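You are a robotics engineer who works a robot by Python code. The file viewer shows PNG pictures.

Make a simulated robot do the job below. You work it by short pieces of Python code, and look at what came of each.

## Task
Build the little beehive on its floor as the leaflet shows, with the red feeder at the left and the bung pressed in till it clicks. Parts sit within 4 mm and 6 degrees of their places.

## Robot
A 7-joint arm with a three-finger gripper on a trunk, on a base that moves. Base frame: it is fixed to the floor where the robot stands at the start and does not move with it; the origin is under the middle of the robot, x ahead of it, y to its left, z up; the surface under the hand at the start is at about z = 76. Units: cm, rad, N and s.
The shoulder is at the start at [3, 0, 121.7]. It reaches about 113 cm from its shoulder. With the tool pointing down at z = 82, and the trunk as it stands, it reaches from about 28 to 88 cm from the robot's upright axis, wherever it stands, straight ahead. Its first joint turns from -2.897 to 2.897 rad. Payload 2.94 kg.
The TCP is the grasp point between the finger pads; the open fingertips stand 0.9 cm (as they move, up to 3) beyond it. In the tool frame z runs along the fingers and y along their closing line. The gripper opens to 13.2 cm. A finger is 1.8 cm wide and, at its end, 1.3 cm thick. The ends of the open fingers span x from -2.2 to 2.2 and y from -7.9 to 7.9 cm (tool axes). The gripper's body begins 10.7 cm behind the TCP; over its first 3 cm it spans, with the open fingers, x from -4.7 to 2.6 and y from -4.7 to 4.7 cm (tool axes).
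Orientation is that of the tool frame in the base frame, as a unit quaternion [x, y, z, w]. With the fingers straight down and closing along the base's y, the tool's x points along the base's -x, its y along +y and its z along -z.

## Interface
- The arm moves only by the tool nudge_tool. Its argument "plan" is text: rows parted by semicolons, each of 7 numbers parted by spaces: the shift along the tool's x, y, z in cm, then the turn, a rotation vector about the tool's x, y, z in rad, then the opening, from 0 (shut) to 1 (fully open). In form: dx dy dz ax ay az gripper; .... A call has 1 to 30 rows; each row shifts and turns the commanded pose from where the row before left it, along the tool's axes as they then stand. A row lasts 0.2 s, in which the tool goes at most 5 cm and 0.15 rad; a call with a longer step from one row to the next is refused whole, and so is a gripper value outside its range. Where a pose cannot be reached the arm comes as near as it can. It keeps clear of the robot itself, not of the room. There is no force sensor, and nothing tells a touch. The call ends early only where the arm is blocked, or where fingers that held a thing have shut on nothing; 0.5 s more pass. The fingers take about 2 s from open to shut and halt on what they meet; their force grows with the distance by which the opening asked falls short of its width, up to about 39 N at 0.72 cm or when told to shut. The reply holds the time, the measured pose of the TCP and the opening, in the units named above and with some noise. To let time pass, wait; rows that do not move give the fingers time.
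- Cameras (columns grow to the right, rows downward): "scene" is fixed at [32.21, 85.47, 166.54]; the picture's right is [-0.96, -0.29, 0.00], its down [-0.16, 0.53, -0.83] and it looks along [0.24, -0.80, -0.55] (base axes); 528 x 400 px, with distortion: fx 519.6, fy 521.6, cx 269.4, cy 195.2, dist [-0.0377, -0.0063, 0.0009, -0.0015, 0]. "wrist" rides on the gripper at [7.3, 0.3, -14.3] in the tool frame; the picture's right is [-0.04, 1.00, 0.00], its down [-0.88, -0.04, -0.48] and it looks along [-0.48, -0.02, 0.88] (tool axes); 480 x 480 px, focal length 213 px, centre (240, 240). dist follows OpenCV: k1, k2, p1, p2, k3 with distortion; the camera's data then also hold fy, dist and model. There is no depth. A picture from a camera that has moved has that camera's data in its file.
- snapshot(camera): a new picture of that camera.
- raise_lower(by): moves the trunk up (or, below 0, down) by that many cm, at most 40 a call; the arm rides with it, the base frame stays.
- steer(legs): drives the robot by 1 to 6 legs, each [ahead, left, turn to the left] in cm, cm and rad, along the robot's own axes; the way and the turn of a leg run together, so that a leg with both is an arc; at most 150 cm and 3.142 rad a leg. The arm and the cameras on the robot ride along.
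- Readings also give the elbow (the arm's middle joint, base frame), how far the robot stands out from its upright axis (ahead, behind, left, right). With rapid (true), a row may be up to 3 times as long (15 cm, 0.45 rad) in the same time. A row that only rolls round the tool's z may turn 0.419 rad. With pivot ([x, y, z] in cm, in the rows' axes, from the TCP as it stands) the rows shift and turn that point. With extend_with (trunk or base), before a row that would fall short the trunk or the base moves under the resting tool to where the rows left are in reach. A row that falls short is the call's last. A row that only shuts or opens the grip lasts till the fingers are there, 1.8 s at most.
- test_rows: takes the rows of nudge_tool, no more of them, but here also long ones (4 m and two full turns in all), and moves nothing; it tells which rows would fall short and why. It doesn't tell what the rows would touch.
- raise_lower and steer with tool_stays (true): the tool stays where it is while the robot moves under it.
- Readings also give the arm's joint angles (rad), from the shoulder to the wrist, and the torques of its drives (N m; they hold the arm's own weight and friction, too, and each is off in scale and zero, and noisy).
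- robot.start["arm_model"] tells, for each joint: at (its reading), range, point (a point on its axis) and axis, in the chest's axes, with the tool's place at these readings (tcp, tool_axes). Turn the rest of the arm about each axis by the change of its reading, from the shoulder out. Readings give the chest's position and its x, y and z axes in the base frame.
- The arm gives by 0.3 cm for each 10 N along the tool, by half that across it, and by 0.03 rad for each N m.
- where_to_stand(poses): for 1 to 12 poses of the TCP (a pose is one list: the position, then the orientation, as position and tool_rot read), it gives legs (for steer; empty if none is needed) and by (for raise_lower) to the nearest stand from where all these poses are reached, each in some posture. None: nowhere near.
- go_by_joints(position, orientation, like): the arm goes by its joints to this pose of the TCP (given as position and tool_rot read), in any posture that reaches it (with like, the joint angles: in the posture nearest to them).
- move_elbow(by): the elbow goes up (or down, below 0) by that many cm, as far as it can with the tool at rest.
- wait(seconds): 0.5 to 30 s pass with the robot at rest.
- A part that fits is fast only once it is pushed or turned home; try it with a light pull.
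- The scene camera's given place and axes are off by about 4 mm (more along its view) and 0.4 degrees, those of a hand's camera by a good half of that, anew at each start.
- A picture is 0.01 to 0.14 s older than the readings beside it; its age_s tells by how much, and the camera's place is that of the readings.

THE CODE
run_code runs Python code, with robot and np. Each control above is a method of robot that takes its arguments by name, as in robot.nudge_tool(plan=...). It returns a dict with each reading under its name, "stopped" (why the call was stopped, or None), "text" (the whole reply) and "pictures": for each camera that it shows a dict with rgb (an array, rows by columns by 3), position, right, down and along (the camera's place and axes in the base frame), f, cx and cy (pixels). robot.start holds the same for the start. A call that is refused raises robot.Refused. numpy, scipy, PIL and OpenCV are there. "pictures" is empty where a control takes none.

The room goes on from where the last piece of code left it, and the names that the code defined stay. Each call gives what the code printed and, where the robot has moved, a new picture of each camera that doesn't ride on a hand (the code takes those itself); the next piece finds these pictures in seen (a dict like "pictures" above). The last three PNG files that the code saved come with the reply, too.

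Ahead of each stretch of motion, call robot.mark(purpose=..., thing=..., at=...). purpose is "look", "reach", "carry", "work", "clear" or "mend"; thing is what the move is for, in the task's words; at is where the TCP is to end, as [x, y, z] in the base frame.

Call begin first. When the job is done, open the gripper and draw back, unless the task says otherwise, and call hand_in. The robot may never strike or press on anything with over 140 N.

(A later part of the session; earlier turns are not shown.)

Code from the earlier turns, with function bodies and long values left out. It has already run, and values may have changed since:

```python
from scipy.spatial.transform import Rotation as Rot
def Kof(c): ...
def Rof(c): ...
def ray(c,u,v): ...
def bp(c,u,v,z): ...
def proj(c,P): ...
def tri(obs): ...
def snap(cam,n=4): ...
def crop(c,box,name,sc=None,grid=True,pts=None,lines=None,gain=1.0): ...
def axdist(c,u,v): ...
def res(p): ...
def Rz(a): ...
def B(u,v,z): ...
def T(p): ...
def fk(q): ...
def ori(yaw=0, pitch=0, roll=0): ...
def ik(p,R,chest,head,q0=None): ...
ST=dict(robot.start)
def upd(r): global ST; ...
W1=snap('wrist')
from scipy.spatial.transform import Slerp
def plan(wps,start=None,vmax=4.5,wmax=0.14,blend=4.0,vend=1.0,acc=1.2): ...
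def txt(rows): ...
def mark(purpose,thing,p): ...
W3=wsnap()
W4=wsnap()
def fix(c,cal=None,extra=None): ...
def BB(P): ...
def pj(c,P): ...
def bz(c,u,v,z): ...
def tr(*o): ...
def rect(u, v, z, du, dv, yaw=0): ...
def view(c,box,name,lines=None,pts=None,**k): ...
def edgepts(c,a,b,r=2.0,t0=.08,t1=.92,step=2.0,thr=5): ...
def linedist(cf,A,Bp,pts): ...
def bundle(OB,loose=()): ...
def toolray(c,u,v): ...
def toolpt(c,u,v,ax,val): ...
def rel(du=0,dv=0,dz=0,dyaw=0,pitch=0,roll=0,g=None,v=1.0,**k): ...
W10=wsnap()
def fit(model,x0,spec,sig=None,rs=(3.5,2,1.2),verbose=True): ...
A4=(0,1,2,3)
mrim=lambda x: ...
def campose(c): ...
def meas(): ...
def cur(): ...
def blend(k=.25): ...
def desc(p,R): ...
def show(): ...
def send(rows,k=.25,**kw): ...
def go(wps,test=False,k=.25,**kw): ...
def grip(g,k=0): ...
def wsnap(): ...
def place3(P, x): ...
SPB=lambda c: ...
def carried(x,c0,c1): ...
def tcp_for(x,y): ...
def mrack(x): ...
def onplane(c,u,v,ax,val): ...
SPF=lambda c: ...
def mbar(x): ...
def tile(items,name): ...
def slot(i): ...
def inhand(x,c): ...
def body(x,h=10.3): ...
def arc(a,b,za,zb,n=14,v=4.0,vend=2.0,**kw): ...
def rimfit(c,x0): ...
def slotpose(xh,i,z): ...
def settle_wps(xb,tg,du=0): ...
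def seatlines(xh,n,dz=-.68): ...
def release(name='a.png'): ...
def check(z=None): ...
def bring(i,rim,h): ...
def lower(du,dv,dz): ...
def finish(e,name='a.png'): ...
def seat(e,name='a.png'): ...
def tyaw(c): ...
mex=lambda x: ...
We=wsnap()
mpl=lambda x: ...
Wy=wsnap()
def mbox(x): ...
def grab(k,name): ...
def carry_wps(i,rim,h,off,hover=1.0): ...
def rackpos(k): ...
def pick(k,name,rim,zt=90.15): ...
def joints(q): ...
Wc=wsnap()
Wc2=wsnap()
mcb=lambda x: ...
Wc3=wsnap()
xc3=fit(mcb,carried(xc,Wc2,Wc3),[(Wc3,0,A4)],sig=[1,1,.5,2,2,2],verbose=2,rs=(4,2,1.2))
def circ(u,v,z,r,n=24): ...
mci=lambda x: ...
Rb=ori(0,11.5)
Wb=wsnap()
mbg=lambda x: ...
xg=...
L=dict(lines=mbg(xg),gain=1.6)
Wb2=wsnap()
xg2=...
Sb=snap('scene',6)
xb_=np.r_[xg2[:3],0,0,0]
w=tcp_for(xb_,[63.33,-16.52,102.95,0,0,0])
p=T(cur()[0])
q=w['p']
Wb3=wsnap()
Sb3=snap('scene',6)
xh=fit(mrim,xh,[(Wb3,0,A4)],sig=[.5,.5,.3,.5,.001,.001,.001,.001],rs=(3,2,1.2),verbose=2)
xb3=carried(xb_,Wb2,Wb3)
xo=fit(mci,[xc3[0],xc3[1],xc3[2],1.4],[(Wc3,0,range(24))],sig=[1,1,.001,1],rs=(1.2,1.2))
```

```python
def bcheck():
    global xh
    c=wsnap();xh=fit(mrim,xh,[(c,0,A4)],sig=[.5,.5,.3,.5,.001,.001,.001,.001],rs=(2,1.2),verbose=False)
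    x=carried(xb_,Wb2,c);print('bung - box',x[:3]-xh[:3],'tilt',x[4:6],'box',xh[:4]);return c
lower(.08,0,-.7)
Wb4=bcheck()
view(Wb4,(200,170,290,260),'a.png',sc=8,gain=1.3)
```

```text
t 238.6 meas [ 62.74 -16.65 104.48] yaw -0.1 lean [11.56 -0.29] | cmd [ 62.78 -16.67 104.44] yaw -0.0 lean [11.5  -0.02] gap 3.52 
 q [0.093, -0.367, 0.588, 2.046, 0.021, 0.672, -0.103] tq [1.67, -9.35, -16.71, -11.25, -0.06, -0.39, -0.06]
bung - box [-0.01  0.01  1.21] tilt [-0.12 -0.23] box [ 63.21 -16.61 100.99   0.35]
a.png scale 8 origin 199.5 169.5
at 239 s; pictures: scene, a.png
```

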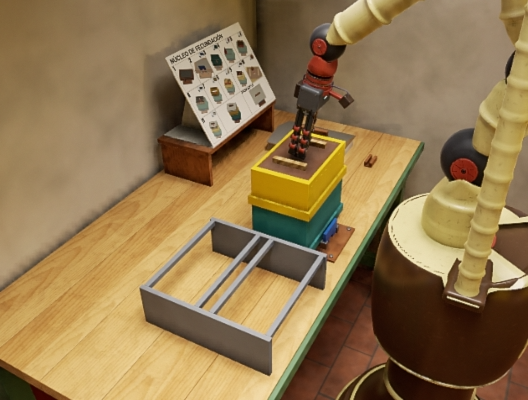

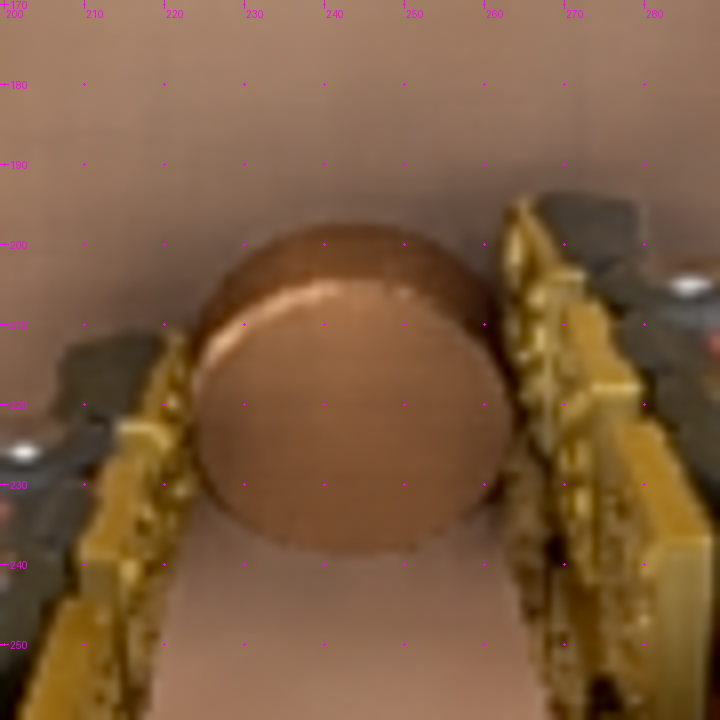

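```python
mark('work','bung',(62.78,-16.67,104.3))
lower(0,0,-.95)
Wb5=bcheck()
tile([(Wb4,(200,170,290,260),7,dict(gain=1.3)),(Wb5,(200,170,290,260),7,dict(gain=1.3))],'a.png')
```

```text
t 239.6 meas [ 62.74 -16.66 104.46] yaw 0.0 lean [11.9  -0.24] | cmd [ 62.78 -16.67 103.49] yaw -0.0 lean [11.5  -0.02] gap 3.52 
 q [0.096, -0.361, 0.59, 2.042, 0.026, 0.665, -0.11] tq [3.28, -1.19, -7.65, -5.28, -0.43, -0.73, -0.01]
bung - box [ 0.  -0.   1.2] tilt [-0.41 -0.17] box [ 63.27 -16.62 101.04   0.34]
_t.png scale 7 origin 199.5 169.5
_t.png scale 7 origin 199.5 169.5
at 240 s; pictures: scene, a.png
```

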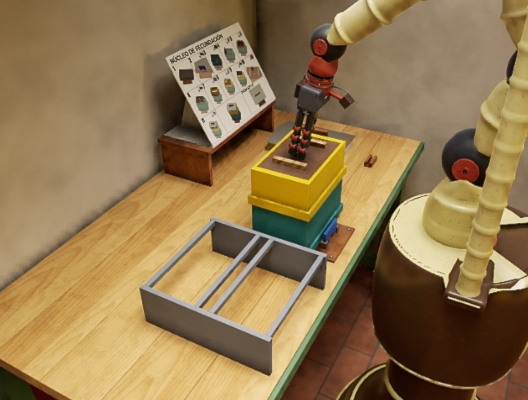

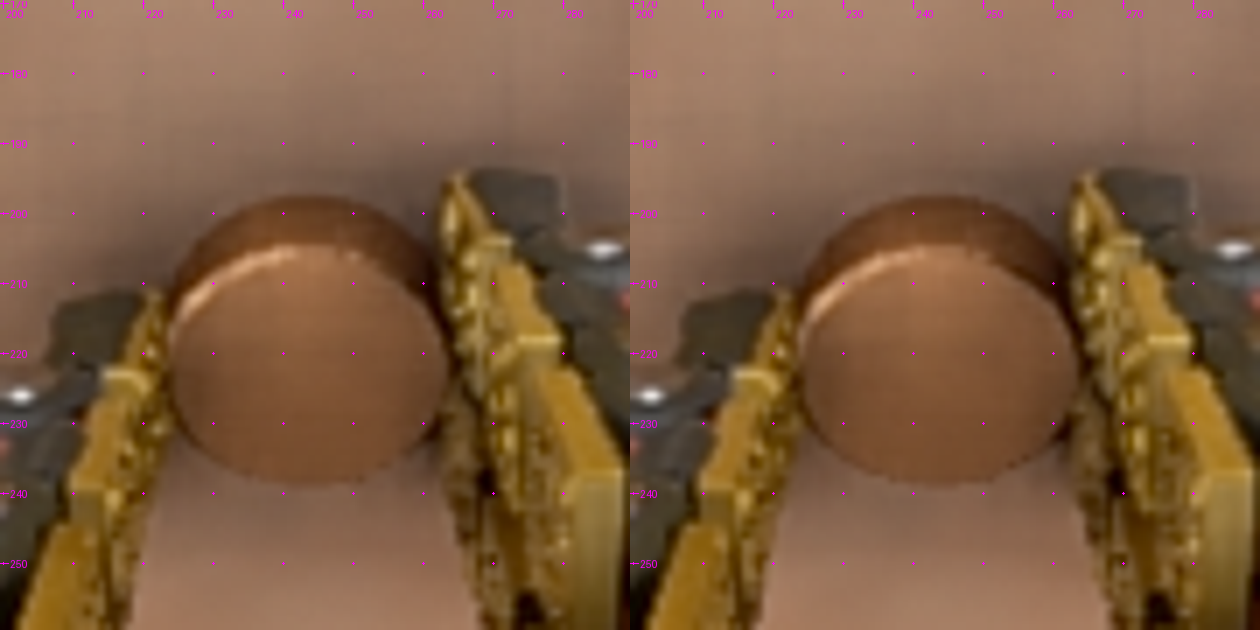

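```python
rel(0,0,1.33,v=.5,k=0)
Wb6=bcheck()
def mcl(x): return [place3(rect(0,s_*6.17,0,9,1.4),x) for s_ in (-1,1)]
for c in (Wb3,Wb4,Wb5,Wb6):
    h=fit(mrim,xh,[(c,0,A4)],sig=[.5,.5,.3,.5,.001,.001,.001,.001],rs=(2,1.2),verbose=False)
    x=fit(mcl,[h[0],h[1],h[2]+1.35,h[3],0,0],[(c,0,(0,)),(c,0,(3,),.3,.95),(c,0,(1,),.05,.6),(c,1,(0,)),(c,1,(1,),.05,.6),(c,1,(3,),.4,.95)],sig=[1,1,1,1,.01,.01],rs=(2.5,1.5,1.2),verbose=False);print(x[:3]-h[:3],inhand(x,c))
tile([(Wb5,(60,105,250,290),4),(Wb6,(60,105,250,290),4)],'a.png')
```

```text
t 240.6 meas [ 62.72 -16.75 104.68] yaw -0.1 lean [11.42 -0.07] | cmd [ 62.78 -16.67 104.82] yaw -0.0 lean [11.5  -0.02] gap 3.52 
 q [0.099, -0.367, 0.585, 2.044, 0.03, 0.681, -0.115] tq [2.74, -11.18, -19.09, -12.69, -0.44, -0.7, 0.01]
bung - box [ 0.04 -0.11  1.4 ] tilt [0.02 0.02] box [ 63.21 -16.6  101.06   0.36]
[0.03 0.1  1.35] [-0.13  0.17  2.71]
[0.02 0.02 1.35] [-0.14  0.07  2.15]
[0.03 0.01 1.34] [-0.14  0.07  2.14]
[ 0.07 -0.09  1.55] [-0.15  0.08  2.13]
_t.png scale 4 origin 59.5 104.5
_t.png scale 4 origin 59.5 104.5
at 241 s; pictures: scene, a.png
```

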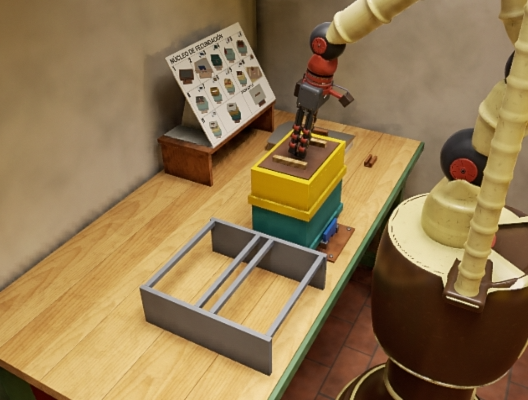

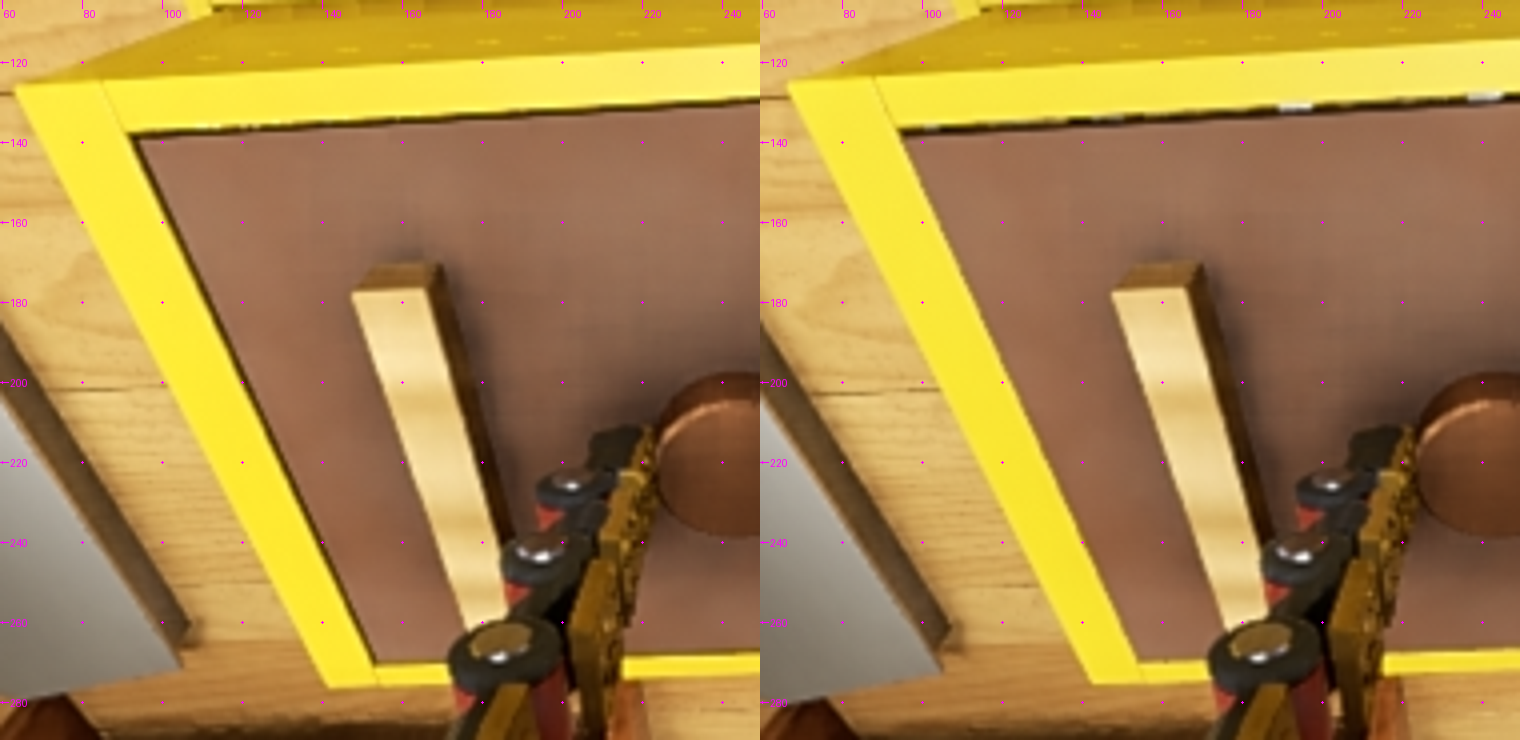

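```python
lower(-.02,.06,-.4)
Wb7=bcheck()
mark('clear','bung',(62.7,-16.6,109))
grip(.34)
Wb8=wsnap()
c=Wb8;h=fit(mrim,xh,[(c,0,A4)],sig=[.5,.5,.3,.5,.001,.001,.001,.001],rs=(2,1.2),verbose=False)
x=fit(mcl,[h[0],h[1],h[2]+1.35,h[3],0,0],[(c,0,(0,)),(c,0,(3,),.3,.95),(c,0,(1,),.05,.6),(c,1,(0,)),(c,1,(1,),.05,.6),(c,1,(3,),.4,.95)],sig=[1,1,1,1,.01,.01],rs=(2.5,1.5,1.2),verbose=False);print(x[:4]-h[:4])
view(W3,(0,95,210,250),'a.png',sc=6);view(Wy,(0,170,170,360),'b.png',sc=5);view(W4,(0,85,210,275),'c.png',sc=5)
```

```text
t 241.1 meas [ 62.68 -16.7  104.46] yaw -0.1 lean [11.55 -0.17] | cmd [ 62.76 -16.61 104.42] yaw -0.0 lean [11.5  -0.02] gap 3.52 
 q [0.094, -0.367, 0.588, 2.046, 0.024, 0.672, -0.106] tq [2.8, -8.34, -16.55, -11.89, -0.28, -0.74, -0.06]
bung - box [-0.01  0.    1.21] tilt [-0.11 -0.13] box [ 63.26 -16.62 101.04   0.38]
t 241.9 meas [ 62.74 -16.65 104.34] yaw -0.1 lean [11.44 -0.18] | cmd [ 62.76 -16.61 104.42] yaw -0.0 lean [11.5  -0.02] gap 4.48 
 q [0.093, -0.365, 0.59, 2.046, 0.024, 0.67, -0.105] tq [2.7, -10.74, -18.58, -12.19, -0.2, -0.64, -0.08]
[ 0.02  0.01  1.35 -0.07]
a.png scale 6 origin -0.5 94.5
b.png scale 5 origin -0.5 169.5
c.png scale 5 origin -0.5 84.5
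at 242 s; pictures: scene, a.png, b.png, c.png
```

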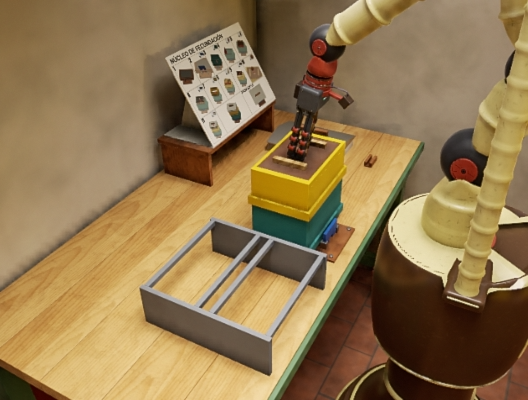

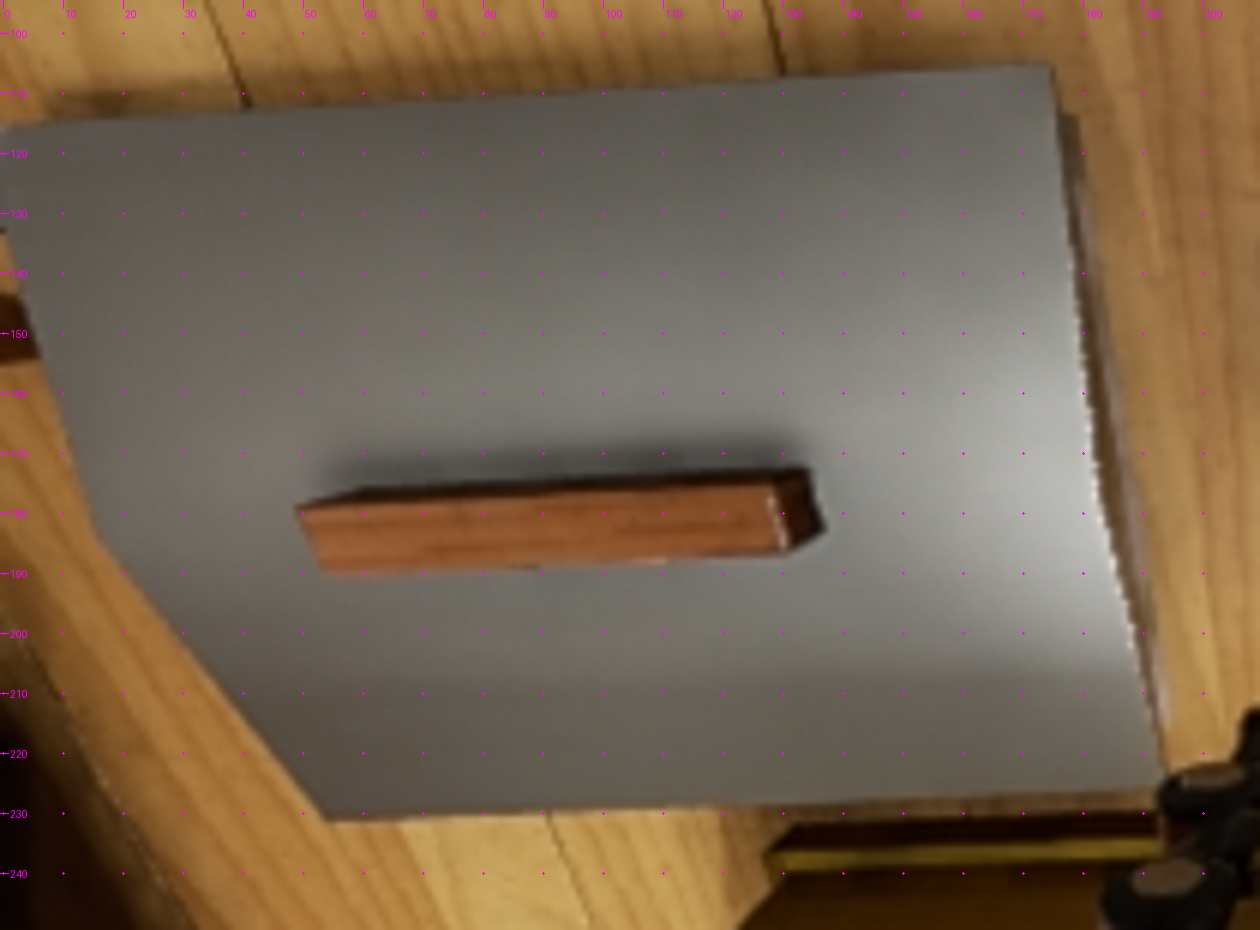

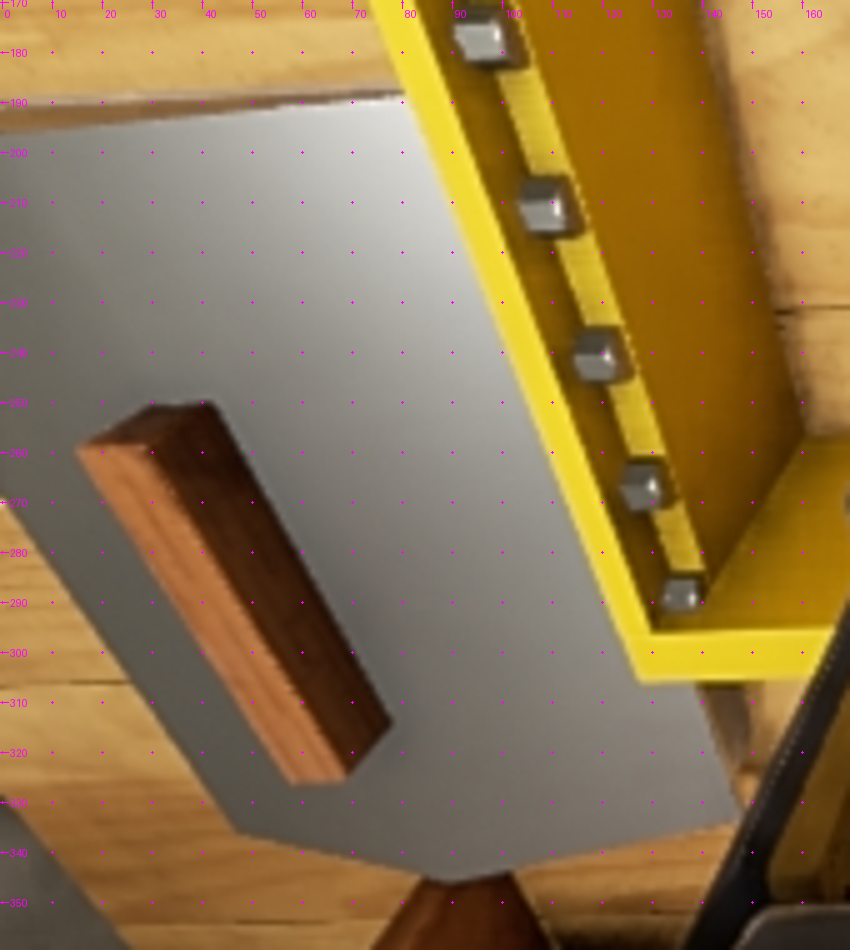

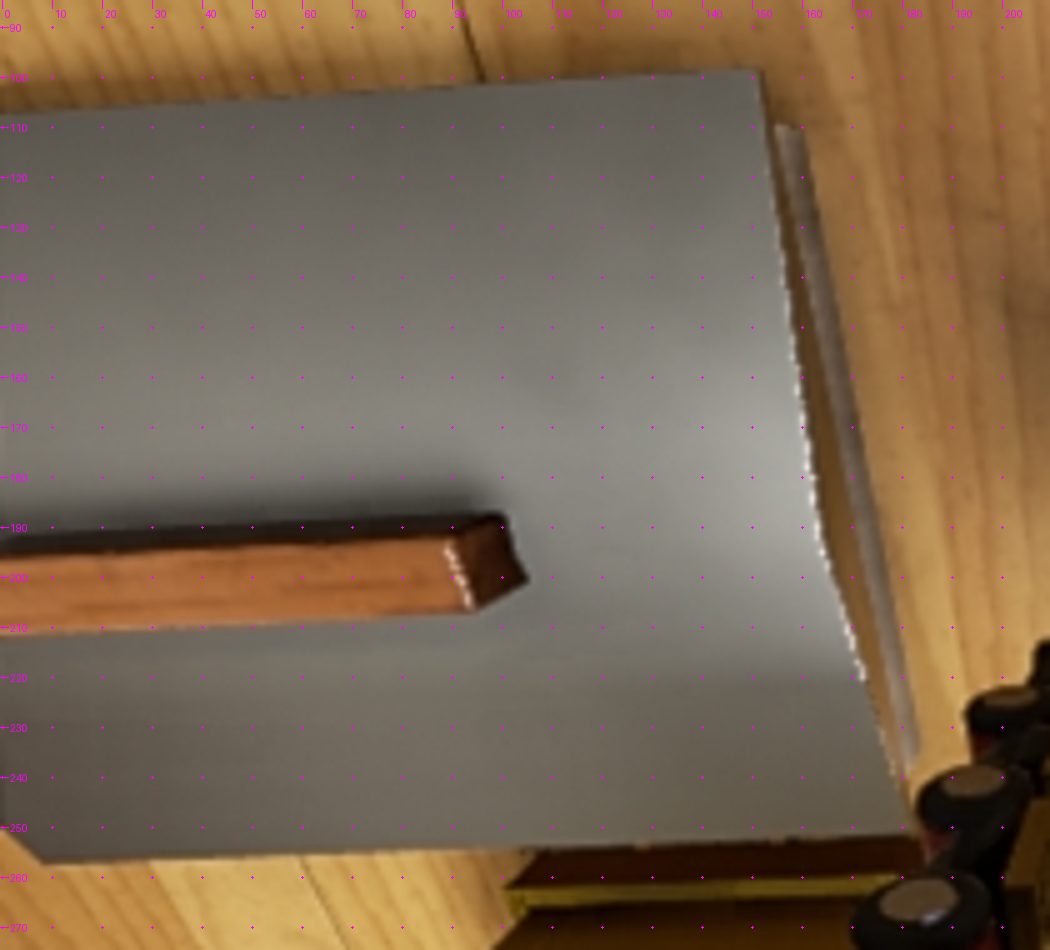

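```python
print(tr((W3,130.5,186.5),(W4,94,207),(Wy,29.5,258)));print(tr((W3,128,175.3),(W4,89,191.8),(Wy,15,259)))
print(tr((W3,53.5,190.7),(Wy,68.5,325.7)));print(tr((W3,49,179.3),(Wy,58,326.3)))
print('eaves',tr((W3,174.5,105.2),(W4,151.5,98.3),(W1,66.5,211.3)));print(tr((W3,54,231.5),(W4,8,257.3),(Wy,147.5,333.5)))
print('ridge',tr((W3,16,184),(Wy,90,346)),'handle foot',tr((W3,137.3,182.7),(W4,105.3,200.5),(Wy,42,250)))
print('skirt',tr((W4,159.7,110),(W3,179,113.5),(W1,86,207.3)))
```

```text
(array([ 74.24, -62.05,  83.79]), array([ 0.02,  0.11,  0.73, -0.24, -0.12,  0.59]))
(array([ 74.16, -63.75,  83.87]), array([-0.48, -0.22,  0.4 ,  0.33, -0.05, -0.23]))
(array([ 86.02, -61.98,  83.96]), array([-0.04,  0.01,  0.  , -0.04]))
(array([ 86.07, -63.64,  83.89]), array([-0.63,  0.16,  0.04, -0.55]))
eaves (array([ 66.73, -72.39,  79.83]), array([-0.13, -0.16, -0.16,  0.24, -0.05, -0.2 ]))
(array([ 93.2 , -53.43,  79.88]), array([-0.2 , -0.05,  0.24,  0.08, -0.01, -0.03]))
ridge (array([ 93.45, -62.79,  81.91]), array([-0.45,  0.13,  0.02, -0.36])) handle foot (array([ 74.15, -62.13,  81.75]), array([-0.46,  0.1 ,  0.08, -0.04, -0.06, -0.45]))
skirt (array([ 67.35, -71.56,  75.84]), array([ 0.23,  0.29, -0.62, -0.13, -0.13, -0.36]))
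at 242 s; pictures: none, as the robot has not moved
```

```python
mark('reach','roof',(80.1,-62.87,84.95))
wp=arc(T(cur()[0]),(80.1,-62.87,89.5),114,106,g=.26)
sl=Slerp([0,1],Rot.from_matrix([cur()[1],ori(.3)]))
for j,a in enumerate(wp): t=min(1,(j+1)/(len(wp)-3));a['R']=sl(t*t*(3-2*t)).as_matrix();a['g']=.34 if j<3 else .26
go(wp,k=.25)
Wr=wsnap();Sr=snap('scene',8)
def mroof(x):
    # x: u,v,z(handle top),yaw,pitch,roll, eave len, eave wid, eave drop, ridge drop, handle len, handle wid ; ridge along local U
    L,W_,d,rd,hl,hw=x[6:12]
    out=np.array([[-L/2,-W_/2,-d],[-L/2,0,-rd],[-L/2,W_/2,-d],[L/2,W_/2,-d],[L/2,0,-rd],[L/2,-W_/2,-d],[-L/2,-W_/2,-d]])
    return [place3(out,x),place3(rect(0,0,0,hl,hw),x)]
A6=range(6)
xr=fit(mroof,[80.1,-62.87,83.87,.3,0,0,26.6,19,4.02,1.95,11.9,1.7],[(Wr,0,A6),(Wr,1,A4),(W3,0,A6),(W3,1,A4),(W4,0,A6),(W4,1,A4),(Wy,0,(3,4)),(Wy,1,A4)],sig=[1,1,1,1,.001,.001,1,1,1,1,1,1],verbose=2,rs=(3,2,1.2))
view(Wr,(40,30,440,360),'a.png',lines=mroof(xr),sc=3);view(Sr,(240,120,365,265),'b.png',gain=1.2)
```

```text
t 247.1 meas [ 80.23 -62.8   89.49] yaw 0.6 lean [0. 0.] | cmd [ 80.13 -62.85  89.49] yaw 0.4 lean [-0.01  0.  ] gap 3.35 
 q [0.709, 0.785, 0.353, 0.958, 0.0, 1.044, -0.712] tq [2.36, -39.03, -26.95, -13.26, -0.36, 0.01, -0.07]
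fit [ 80.07 -62.88  83.93   0.3    0.    -0.    26.73  18.95   4.11   2.    11.94   1.75] sd [0.01 0.01 0.02 0.06 0.   0.   0.03 0.03 0.04 0.04 0.05 0.02]
  res [(0, 0, 25, 0.1), (0, 1, 25, 0.1), (0, 2, 21, 0.1), (0, 3, 14, -0.5), (0, 4, 16, -0.5), (0, 5, 24, -0.4), (1, 1, 25, 0.2), (1, 2, 6, -0.0), (1, 3, 25, -0.6), (0, 0, 25, -0.3), (0, 1, 15, -0.3), (0, 2, 25, -0.1), (0, 3, 25, 0.4), (0, 4, 15, 0.3), (0, 5, 25, 0.5), (1, 0, 5, -0.5), (1, 1, 25, 0.1), (1, 2, 5, 0.2), (1, 3, 25, 0.3), (0, 0, 25, -0.0), (0, 1, 22, 0.2), (0, 2, 25, -0.2), (0, 3, 1, 0.2), (0, 5, 16, 0.1), (1, 0, 6, 0.0), (1, 1, 24, -0.1), (1, 3, 22, 0.2), (0, 3, 23, -0.1), (0, 4, 18, 0.0), (1, 0, 5, 0.2), (1, 1, 25, -0.4), (1, 2, 4, -0.3), (1, 3, 25, -0.1)]
a.png scale 3 origin 39.5 29.5
b.png scale 7 origin 239.5 119.5
at 247 s; pictures: scene, a.png, b.png
```

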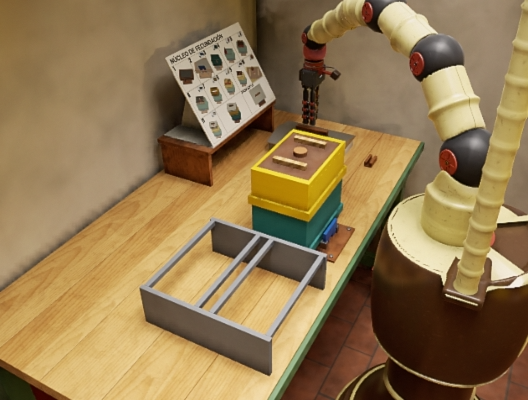

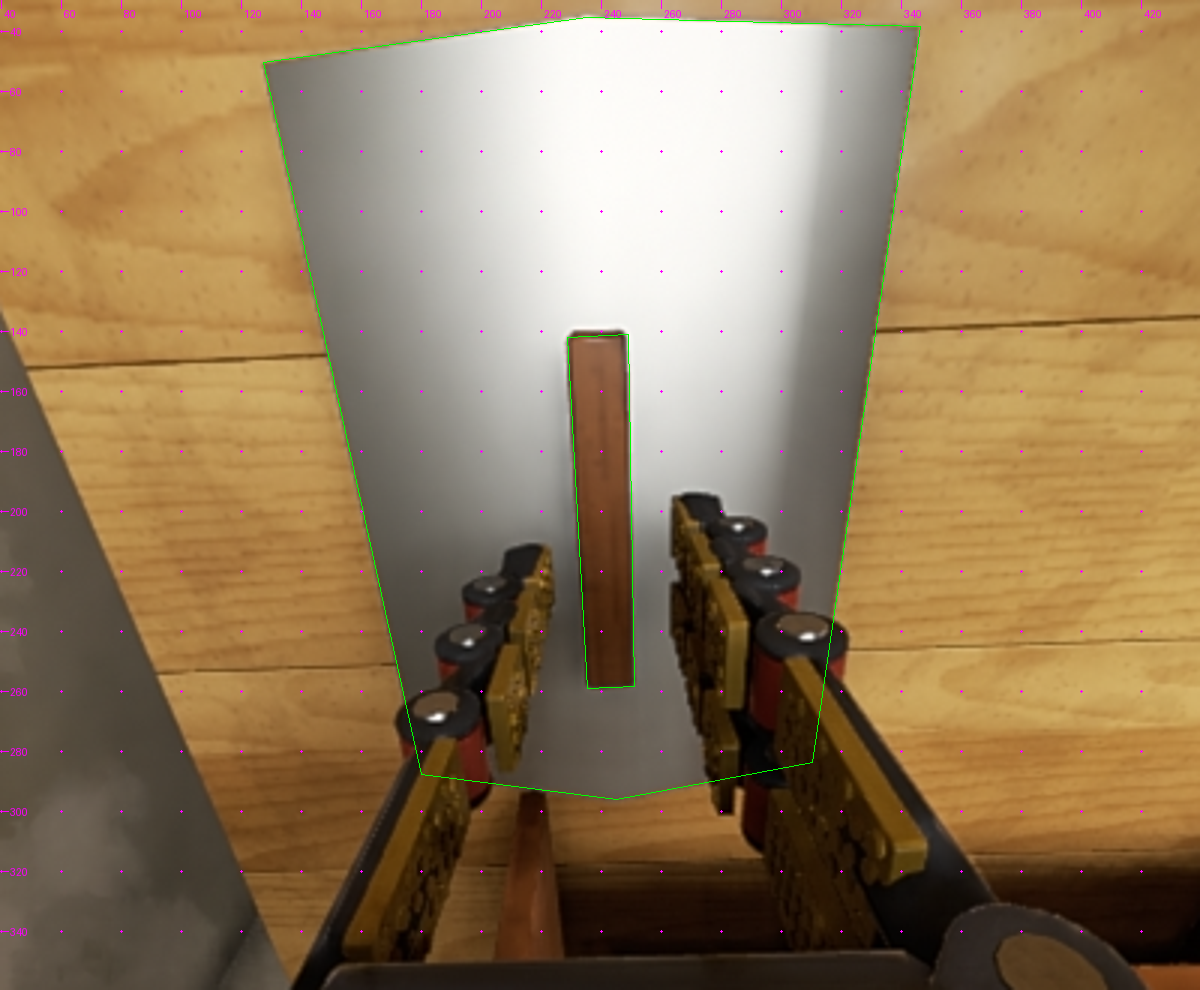

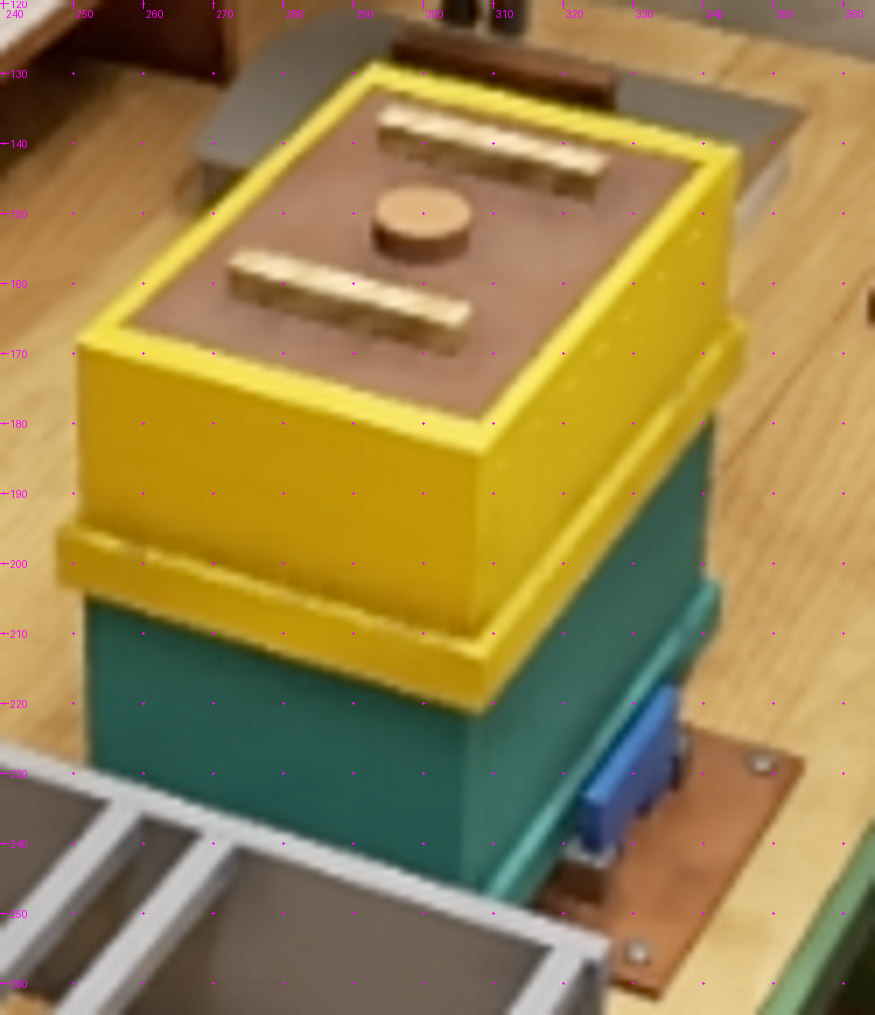

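```python
go([dict(p=(80.07,-62.92,85.0),R=ori(.3),g=.23,v=2)],k=.15)
grip(0);assert 1.55<ST['finger_gap']<2.05
Wr2=wsnap()
SG=[1,1,.5,1,.001,.001]+[.001]*6
xr2=fit(mroof,xr,[(Wr2,0,A6),(Wr2,1,A4)],sig=SG,verbose=2,rs=(4,2,1.2));print(inhand(xr2,Wr2))
w=tcp_for(xr2[:6],[63.31,-16.66,109.3,90.37,0,0]);p=T(cur()[0]);q=w['p'];print(desc(B(*q),w['R']))
A=arc((p[0],p[1],100),(q[0],q[1],113),121,119,n=18,vend=3)
sl=Slerp([0,1],Rot.from_matrix([cur()[1],w['R']]))
for j,a in enumerate(A): t=(j+1)/len(A);a['R']=sl(t*t*(3-2*t)).as_matrix()
wp=[dict(p=(p[0],p[1],100),v=3,b=0)]+A+[dict(w,v=1.2)]
print(np.array([x['p'] for x in wp])[::2])
go(wp,test=True,acc=.8,wmax=.13,vend=.4)
```

```text
t 248.1 meas [ 80.18 -62.9   84.94] yaw 0.6 lean [-0.13  0.1 ] | cmd [ 80.09 -62.92  84.99] yaw 0.3 lean [-0.02  0.02] gap 2.98 
 q [0.71, 0.836, 0.372, 0.944, 0.0, 0.988, -0.712] tq [2.05, -40.57, -26.49, -12.47, -0.39, -0.15, -0.03]
t 249.2 meas [ 80.15 -62.96  84.93] yaw 0.5 lean [0.19 0.36] | cmd [ 80.09 -62.92  84.99] yaw 0.3 lean [-0.02  0.02] gap 1.79 
 q [0.714, 0.834, 0.372, 0.946, 0.009, 0.984, -0.719] tq [2.09, -40.4, -26.82, -12.67, -0.34, -0.03, -0.1]
fit [ 80.1  -62.8   84.02   0.31  -0.     0.    26.73  18.95   4.11   2.    11.94   1.75] sd [0.01 0.01 0.01 0.06 0.   0.   0.   0.   0.   0.   0.   0.  ]
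  res [(0, 0, 25, -0.1), (0, 1, 25, -0.1), (0, 2, 25, -0.1), (0, 3, 14, -0.1), (0, 4, 17, -0.2), (0, 5, 25, 0.2), (1, 0, 9, 0.6), (1, 1, 16, -0.0), (1, 2, 7, 0.4), (1, 3, 22, -0.3)]
[0.04 0.07 0.91]
[ 63.42 -16.67 110.27] yaw 90.4 lean [-0.02 -0.02]
[[ 80.09 -62.92 100.  ]
 [ 79.52 -61.33 106.17]
 [ 77.98 -57.08 110.8 ]
 [ 75.77 -50.93 114.04]
 [ 73.14 -43.63 116.04]
 [ 70.37 -35.96 116.96]
 [ 67.74 -28.66 116.96]
 [ 65.53 -22.51 116.2 ]
 [ 64.   -18.26 114.83]
 [ 63.42 -16.67 113.  ]]
26 every row is in reach
at 249 s; pictures: scene
```

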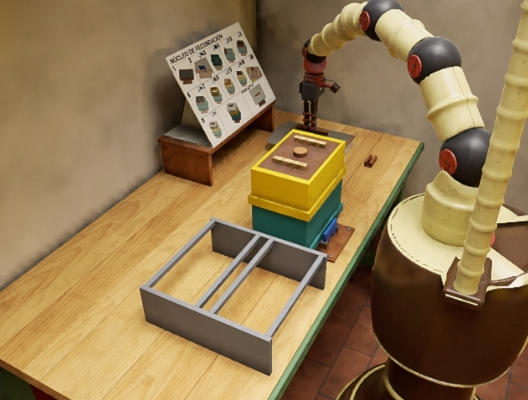

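```python
mark('carry','roof',(q[0],q[1],108))
go(wp,acc=.8,wmax=.13,vend=.4,k=0)
Wr3=wsnap();Sr3=snap('scene',10)
xr3=carried(xr2,Wr2,Wr3);print(xr3[:6])
SG2=[1,1,.5,1,1,1]+[.001]*6
xr3=fit(mroof,xr3,[(Wr3,0,A6),(Wr3,1,A4)],sig=SG2,rs=(2,1.2))
xhs=fit(mrim,xh,[(Sr,0,A4)],sig=[.5,.5,.001,.5,.001,.001,.001,.001],rs=(2,1.2),verbose=2)
xrs=fit(mroof,xr3,[(Sr3,0,A6),(Sr3,1,A4)],sig=[1,1,.001,1,.001,.001]+[.001]*6,verbose=2,rs=(2,1.2))
sk=lambda x:[place3(rect(0,0,-7.5,25.5,17),x)]
view(Wr3,(0,0,480,370),'a.png',lines=mroof(xr3),sc=2);view(Sr3,(235,100,365,230),'b.png',gain=1.2,lines=mroof(xrs)+sk(xrs))
```

```text
t 255.5 meas [ 63.43 -16.76 110.12] yaw 90.2 lean [0.13 0.34] | cmd [ 63.42 -16.67 110.29] yaw 90.4 lean [-0.02  0.02] gap 1.79 
 q [0.089, -0.253, 0.485, 1.88, 0.007, 1.025, -1.662] tq [2.09, -14.84, -21.62, -15.36, -0.38, -0.02, -0.01]
[ 63.39 -16.8  109.21  90.04  -0.13  -0.52]
fit [ 63.4  -16.81 109.22  90.06  -0.22  -0.4   26.73  18.95   4.11   2.    11.94   1.75] sd [0.01 0.02 0.01 0.06 0.12 0.11 0.   0.   0.   0.   0.   0.  ]
  res 0.21812418196812497
fit [ 63.1  -16.41 101.04   0.31  15.62  24.15  14.08  21.  ] sd [0.04 0.06 0.   0.28 0.   0.   0.   0.  ]
  res [(0, 0, 23, -0.1), (0, 1, 25, -0.1), (0, 2, 24, -0.1), (0, 3, 22, -0.2)]
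fit [ 63.24 -16.7  109.22  90.04  -0.22  -0.4   26.73  18.95   4.11   2.    11.94   1.75] sd [0.04 0.06 0.   0.3  0.   0.   0.   0.   0.   0.   0.   0.  ]
  res [(0, 0, 13, 0.1), (0, 1, 15, -0.0), (0, 2, 25, 0.5), (0, 3, 17, 0.0), (0, 4, 14, 0.0), (0, 5, 24, 0.3), (1, 0, 2, 0.3), (1, 1, 10, -0.4), (1, 2, 2, -0.2), (1, 3, 9, 0.2)]
a.png scale 2 origin -0.5 -0.5
b.png scale 8 origin 234.5 99.5
at 256 s; pictures: scene, a.png, b.png
```

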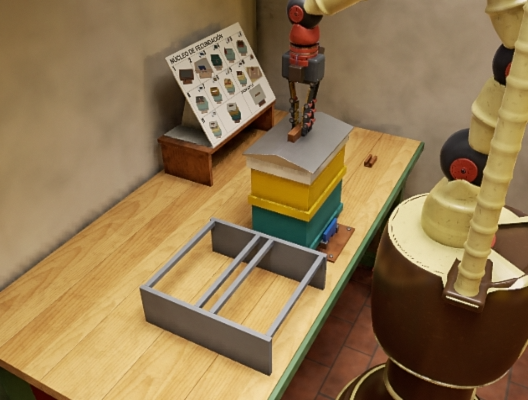

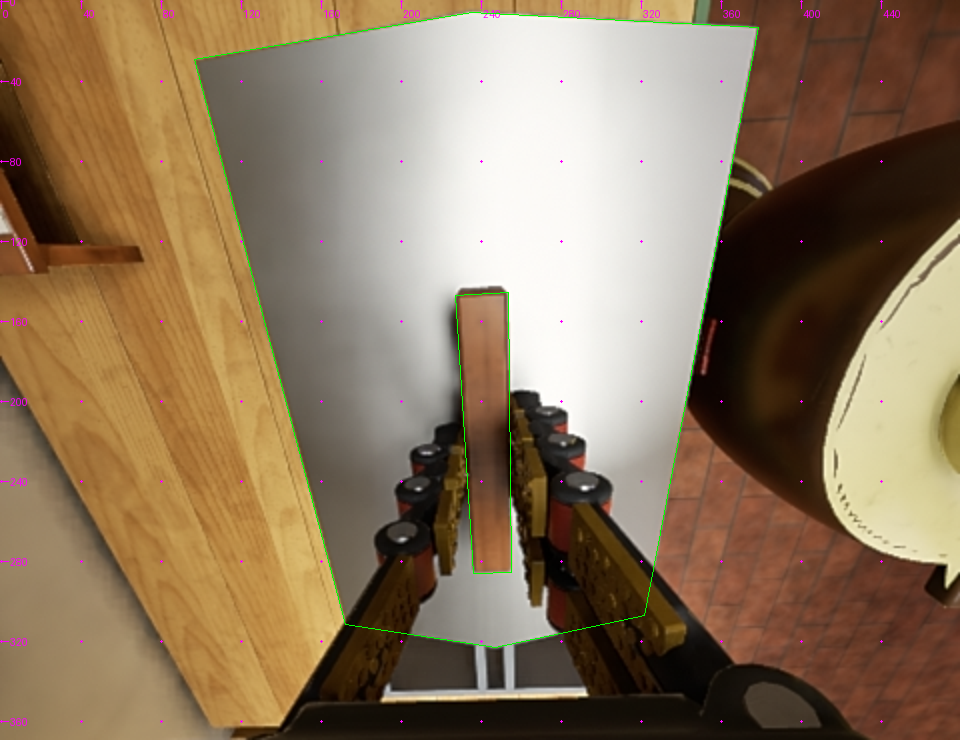

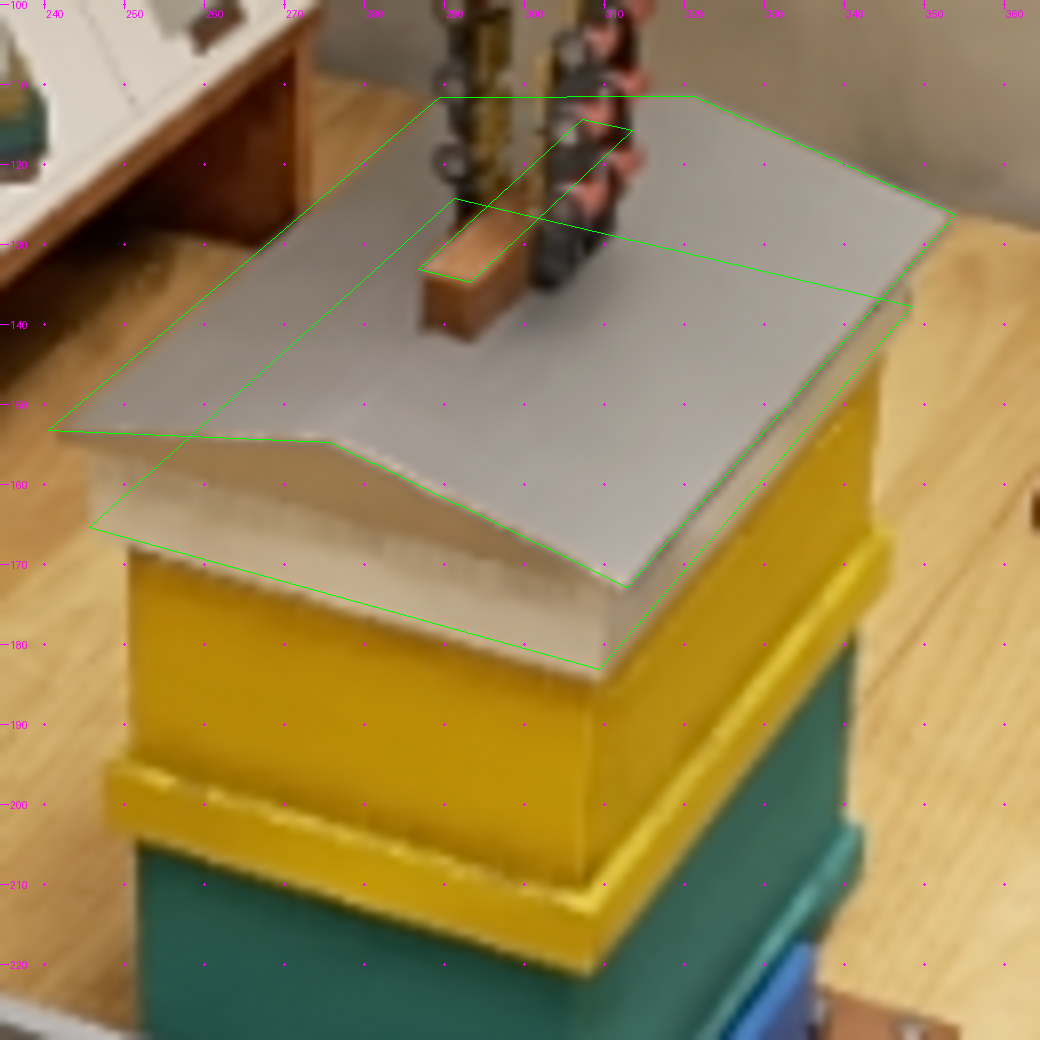

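```python
def rcheck():
    c=wsnap();s_=snap('scene',8);x=carried(xr3,Wr3,c);x=fit(mroof,x,[(c,0,A6),(c,1,A4)],sig=SG2,rs=(3,2,1.2),verbose=False)
    y=fit(mroof,x,[(s_,0,A6),(s_,1,A4)],sig=[1,1,.001,1,.001,.001]+[.001]*6,verbose=False,rs=(2,1.2))
    print('wrist',x[:6],'scene - box',y[:4]-xhs[:4]);return c,s_,x,y
go([dict(tcp_for(xr3[:6],[63.29,-16.63,108.9,90.35,0,0]),v=.5)],k=0)
c,s_,x,y=rcheck()
```

```text
t 256.0 meas [ 63.26 -16.62 109.79] yaw 90.8 lean [-0.48 -0.05] | cmd [ 63.32 -16.48 109.97] yaw 90.7 lean [-0.42 -0.2 ] gap 1.79 
 q [0.082, -0.25, 0.489, 1.88, 0.0, 1.026, -1.658] tq [2.64, -16.03, -21.59, -14.64, -0.29, -0.14, -0.1]
wrist [ 63.21 -16.67 108.93  90.61   0.07   0.22] scene - box [-0.   -0.07  7.89 90.32]
at 256 s; pictures: scene
```

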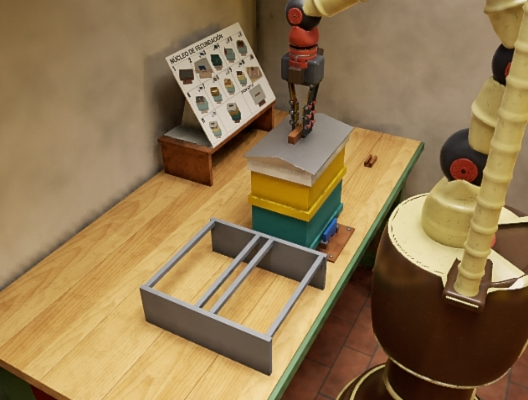

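```python
lower(.04,.03,-1.45)
c,s_,x,y=rcheck()
```

```text
t 257.3 meas [ 63.35 -16.46 108.65] yaw 90.5 lean [-0.34  0.13] | cmd [ 63.36 -16.45 108.52] yaw 90.7 lean [-0.42 -0.2 ] gap 1.79 
 q [0.08, -0.241, 0.503, 1.887, 0.003, 0.997, -1.656] tq [1.77, -13.17, -19.44, -13.56, -0.2, -0.25, -0.14]
wrist [ 63.22 -16.57 107.75  90.48  -0.14   0.11] scene - box [ 0.01  0.09  6.7  90.03]
at 257 s; pictures: scene
```

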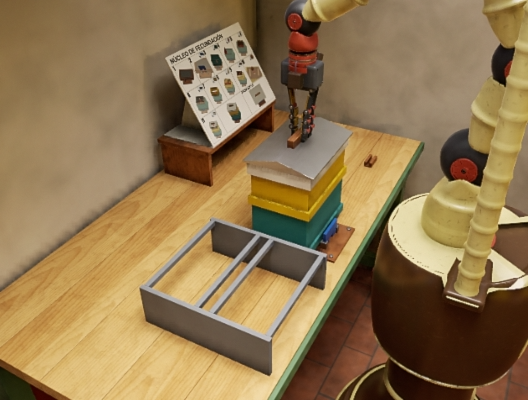

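```python
def msk(z):
    L,W_,d=z;P=rect(0,0,-d,L,W_);up=np.array([0,0,2.0])
    return [place3(P,y)]+[place3(np.array([P[i],P[i]+up]),y) for i in range(4)]
zs=fit(msk,[25.6,17.1,7.7],[(s_,0,(1,2)),(s_,3,(0,)),(s_,4,(0,)),(s_,2,(0,))],sig=[.3,1,1],verbose=2,rs=(2,1.2))
print('skirt bottom below rim',xhs[2]-(y[2]-zs[2]))
view(s_,(235,100,365,265),'b.png',gain=1.2,lines=msk(zs)[:1]+mrim(xhs)[:1])
```

```text
fit [25.42 16.98  7.87] sd [0.24 0.13 0.09]
  res [(0, 1, 24, -0.0), (0, 2, 25, 0.0), (3, 0, 3, 0.2), (4, 0, 2, 0.5), (2, 0, 2, -0.3)]
skirt bottom below rim 1.1690327784324808
b.png scale 6 origin 234.5 99.5
at 257 s; pictures: b.png
```

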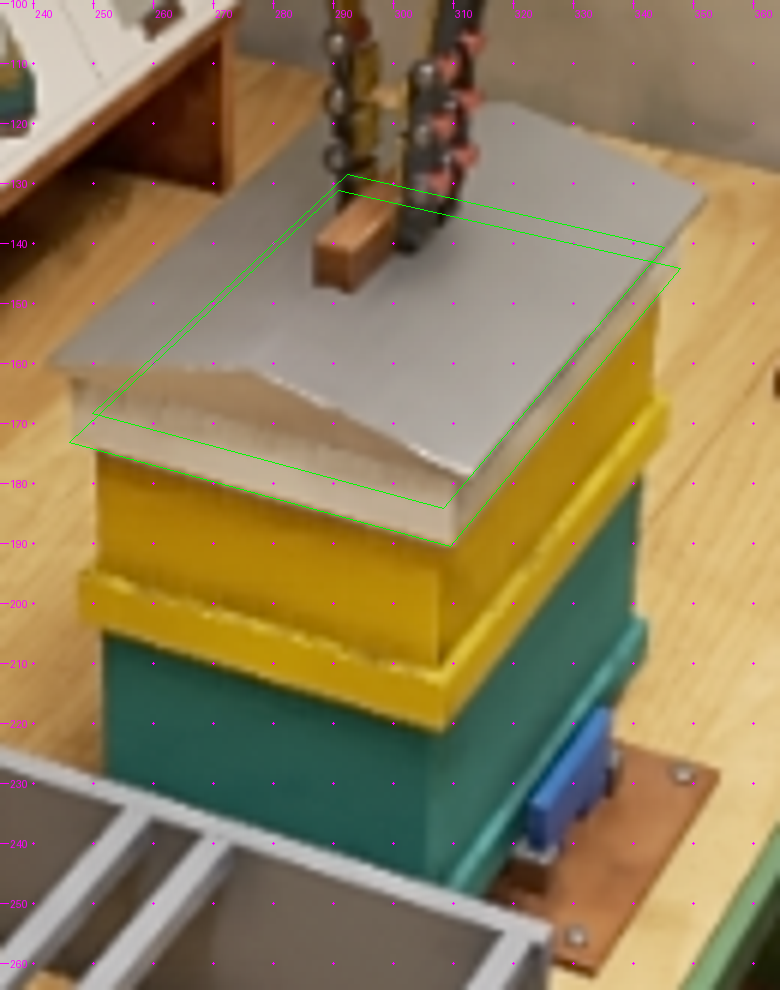

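```python
mark('clear','roof',(58,-24,122))
send([[0,0,-.12,0,0,0,0],[0,0,0,0,0,0,.26]],k=0);show()
c=wsnap();x=fit(mroof,x,[(c,0,A6),(c,1,A4)],sig=SG2,rs=(4,2,1.2))
assert abs(x[4])<.6 and abs(x[5])<.6
go([dict(p=(63.35,-16.5,116),g=.6,b=3),dict(p=(58,-24,122),R=ori(90),g=1.0)])
Wz=wsnap();Sz=snap('scene',10)
xz=fit(mroof,x,[(Wz,0,A6),(Wz,1,A4)],sig=SG2,rs=(3,2,1.2))
yz=fit(mroof,x,[(Sz,0,A6),(Sz,1,A4)],sig=[1,1,.001,1,.001,.001]+[.001]*6,rs=(2,1.2));print(yz[:4]-xhs[:4])
view(Sz,(225,90,385,275),'a.png',gain=1.2,grid=False,lines=[rect(53.52,-16.48,81.4,.8,8)]);view(Wz,(0,0,480,370),'b.png',sc=2,grid=False)
```

```text
t 258.3 meas [ 63.35 -16.45 108.63] yaw 90.5 lean [-0.34  0.13] | cmd [ 63.36 -16.45 108.64] yaw 90.7 lean [-0.42 -0.2 ] gap 3.44 
 q [0.08, -0.239, 0.503, 1.887, 0.002, 0.997, -1.656] tq [2.63, -13.46, -19.18, -12.59, -0.35, 0.02, -0.08]
fit [ 63.25 -16.56 107.74  90.39  -0.19   0.11  26.73  18.95   4.11   2.    11.94   1.75] sd [0.01 0.02 0.01 0.06 0.11 0.09 0.   0.   0.   0.   0.   0.  ]
  res 0.18902333232614452
t 260.1 meas [ 57.96 -24.13 122.06] yaw 90.3 lean [0.06 0.25] | cmd [ 57.99 -24.03 122.01] yaw 90.1 lean [0.02 0.06] gap 13.18 
 q [0.297, -0.358, 0.354, 1.84, 0.007, 1.302, -1.869] tq [1.9, -8.47, -16.64, -14.35, -0.42, 0.05, -0.04]
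fit [ 63.34 -16.62 107.63  90.73  -0.08   0.31  26.73  18.95   4.11   2.    11.94   1.75] sd [0.02 0.02 0.05 0.13 0.23 0.24 0.   0.   0.   0.   0.   0.  ]
  res 0.13703572370756517
fit [ 63.09 -16.34 107.74  90.21  -0.19   0.11  26.73  18.95   4.11   2.    11.94   1.75] sd [0.04 0.06 0.   0.29 0.   0.   0.   0.   0.   0.   0.   0.  ]
  res 0.26194233829480534
[-0.01  0.07  6.69 89.91]
a.png scale 5 origin 224.5 89.5
b.png scale 2 origin -0.5 -0.5
at 260 s; pictures: scene, a.png, b.png
```

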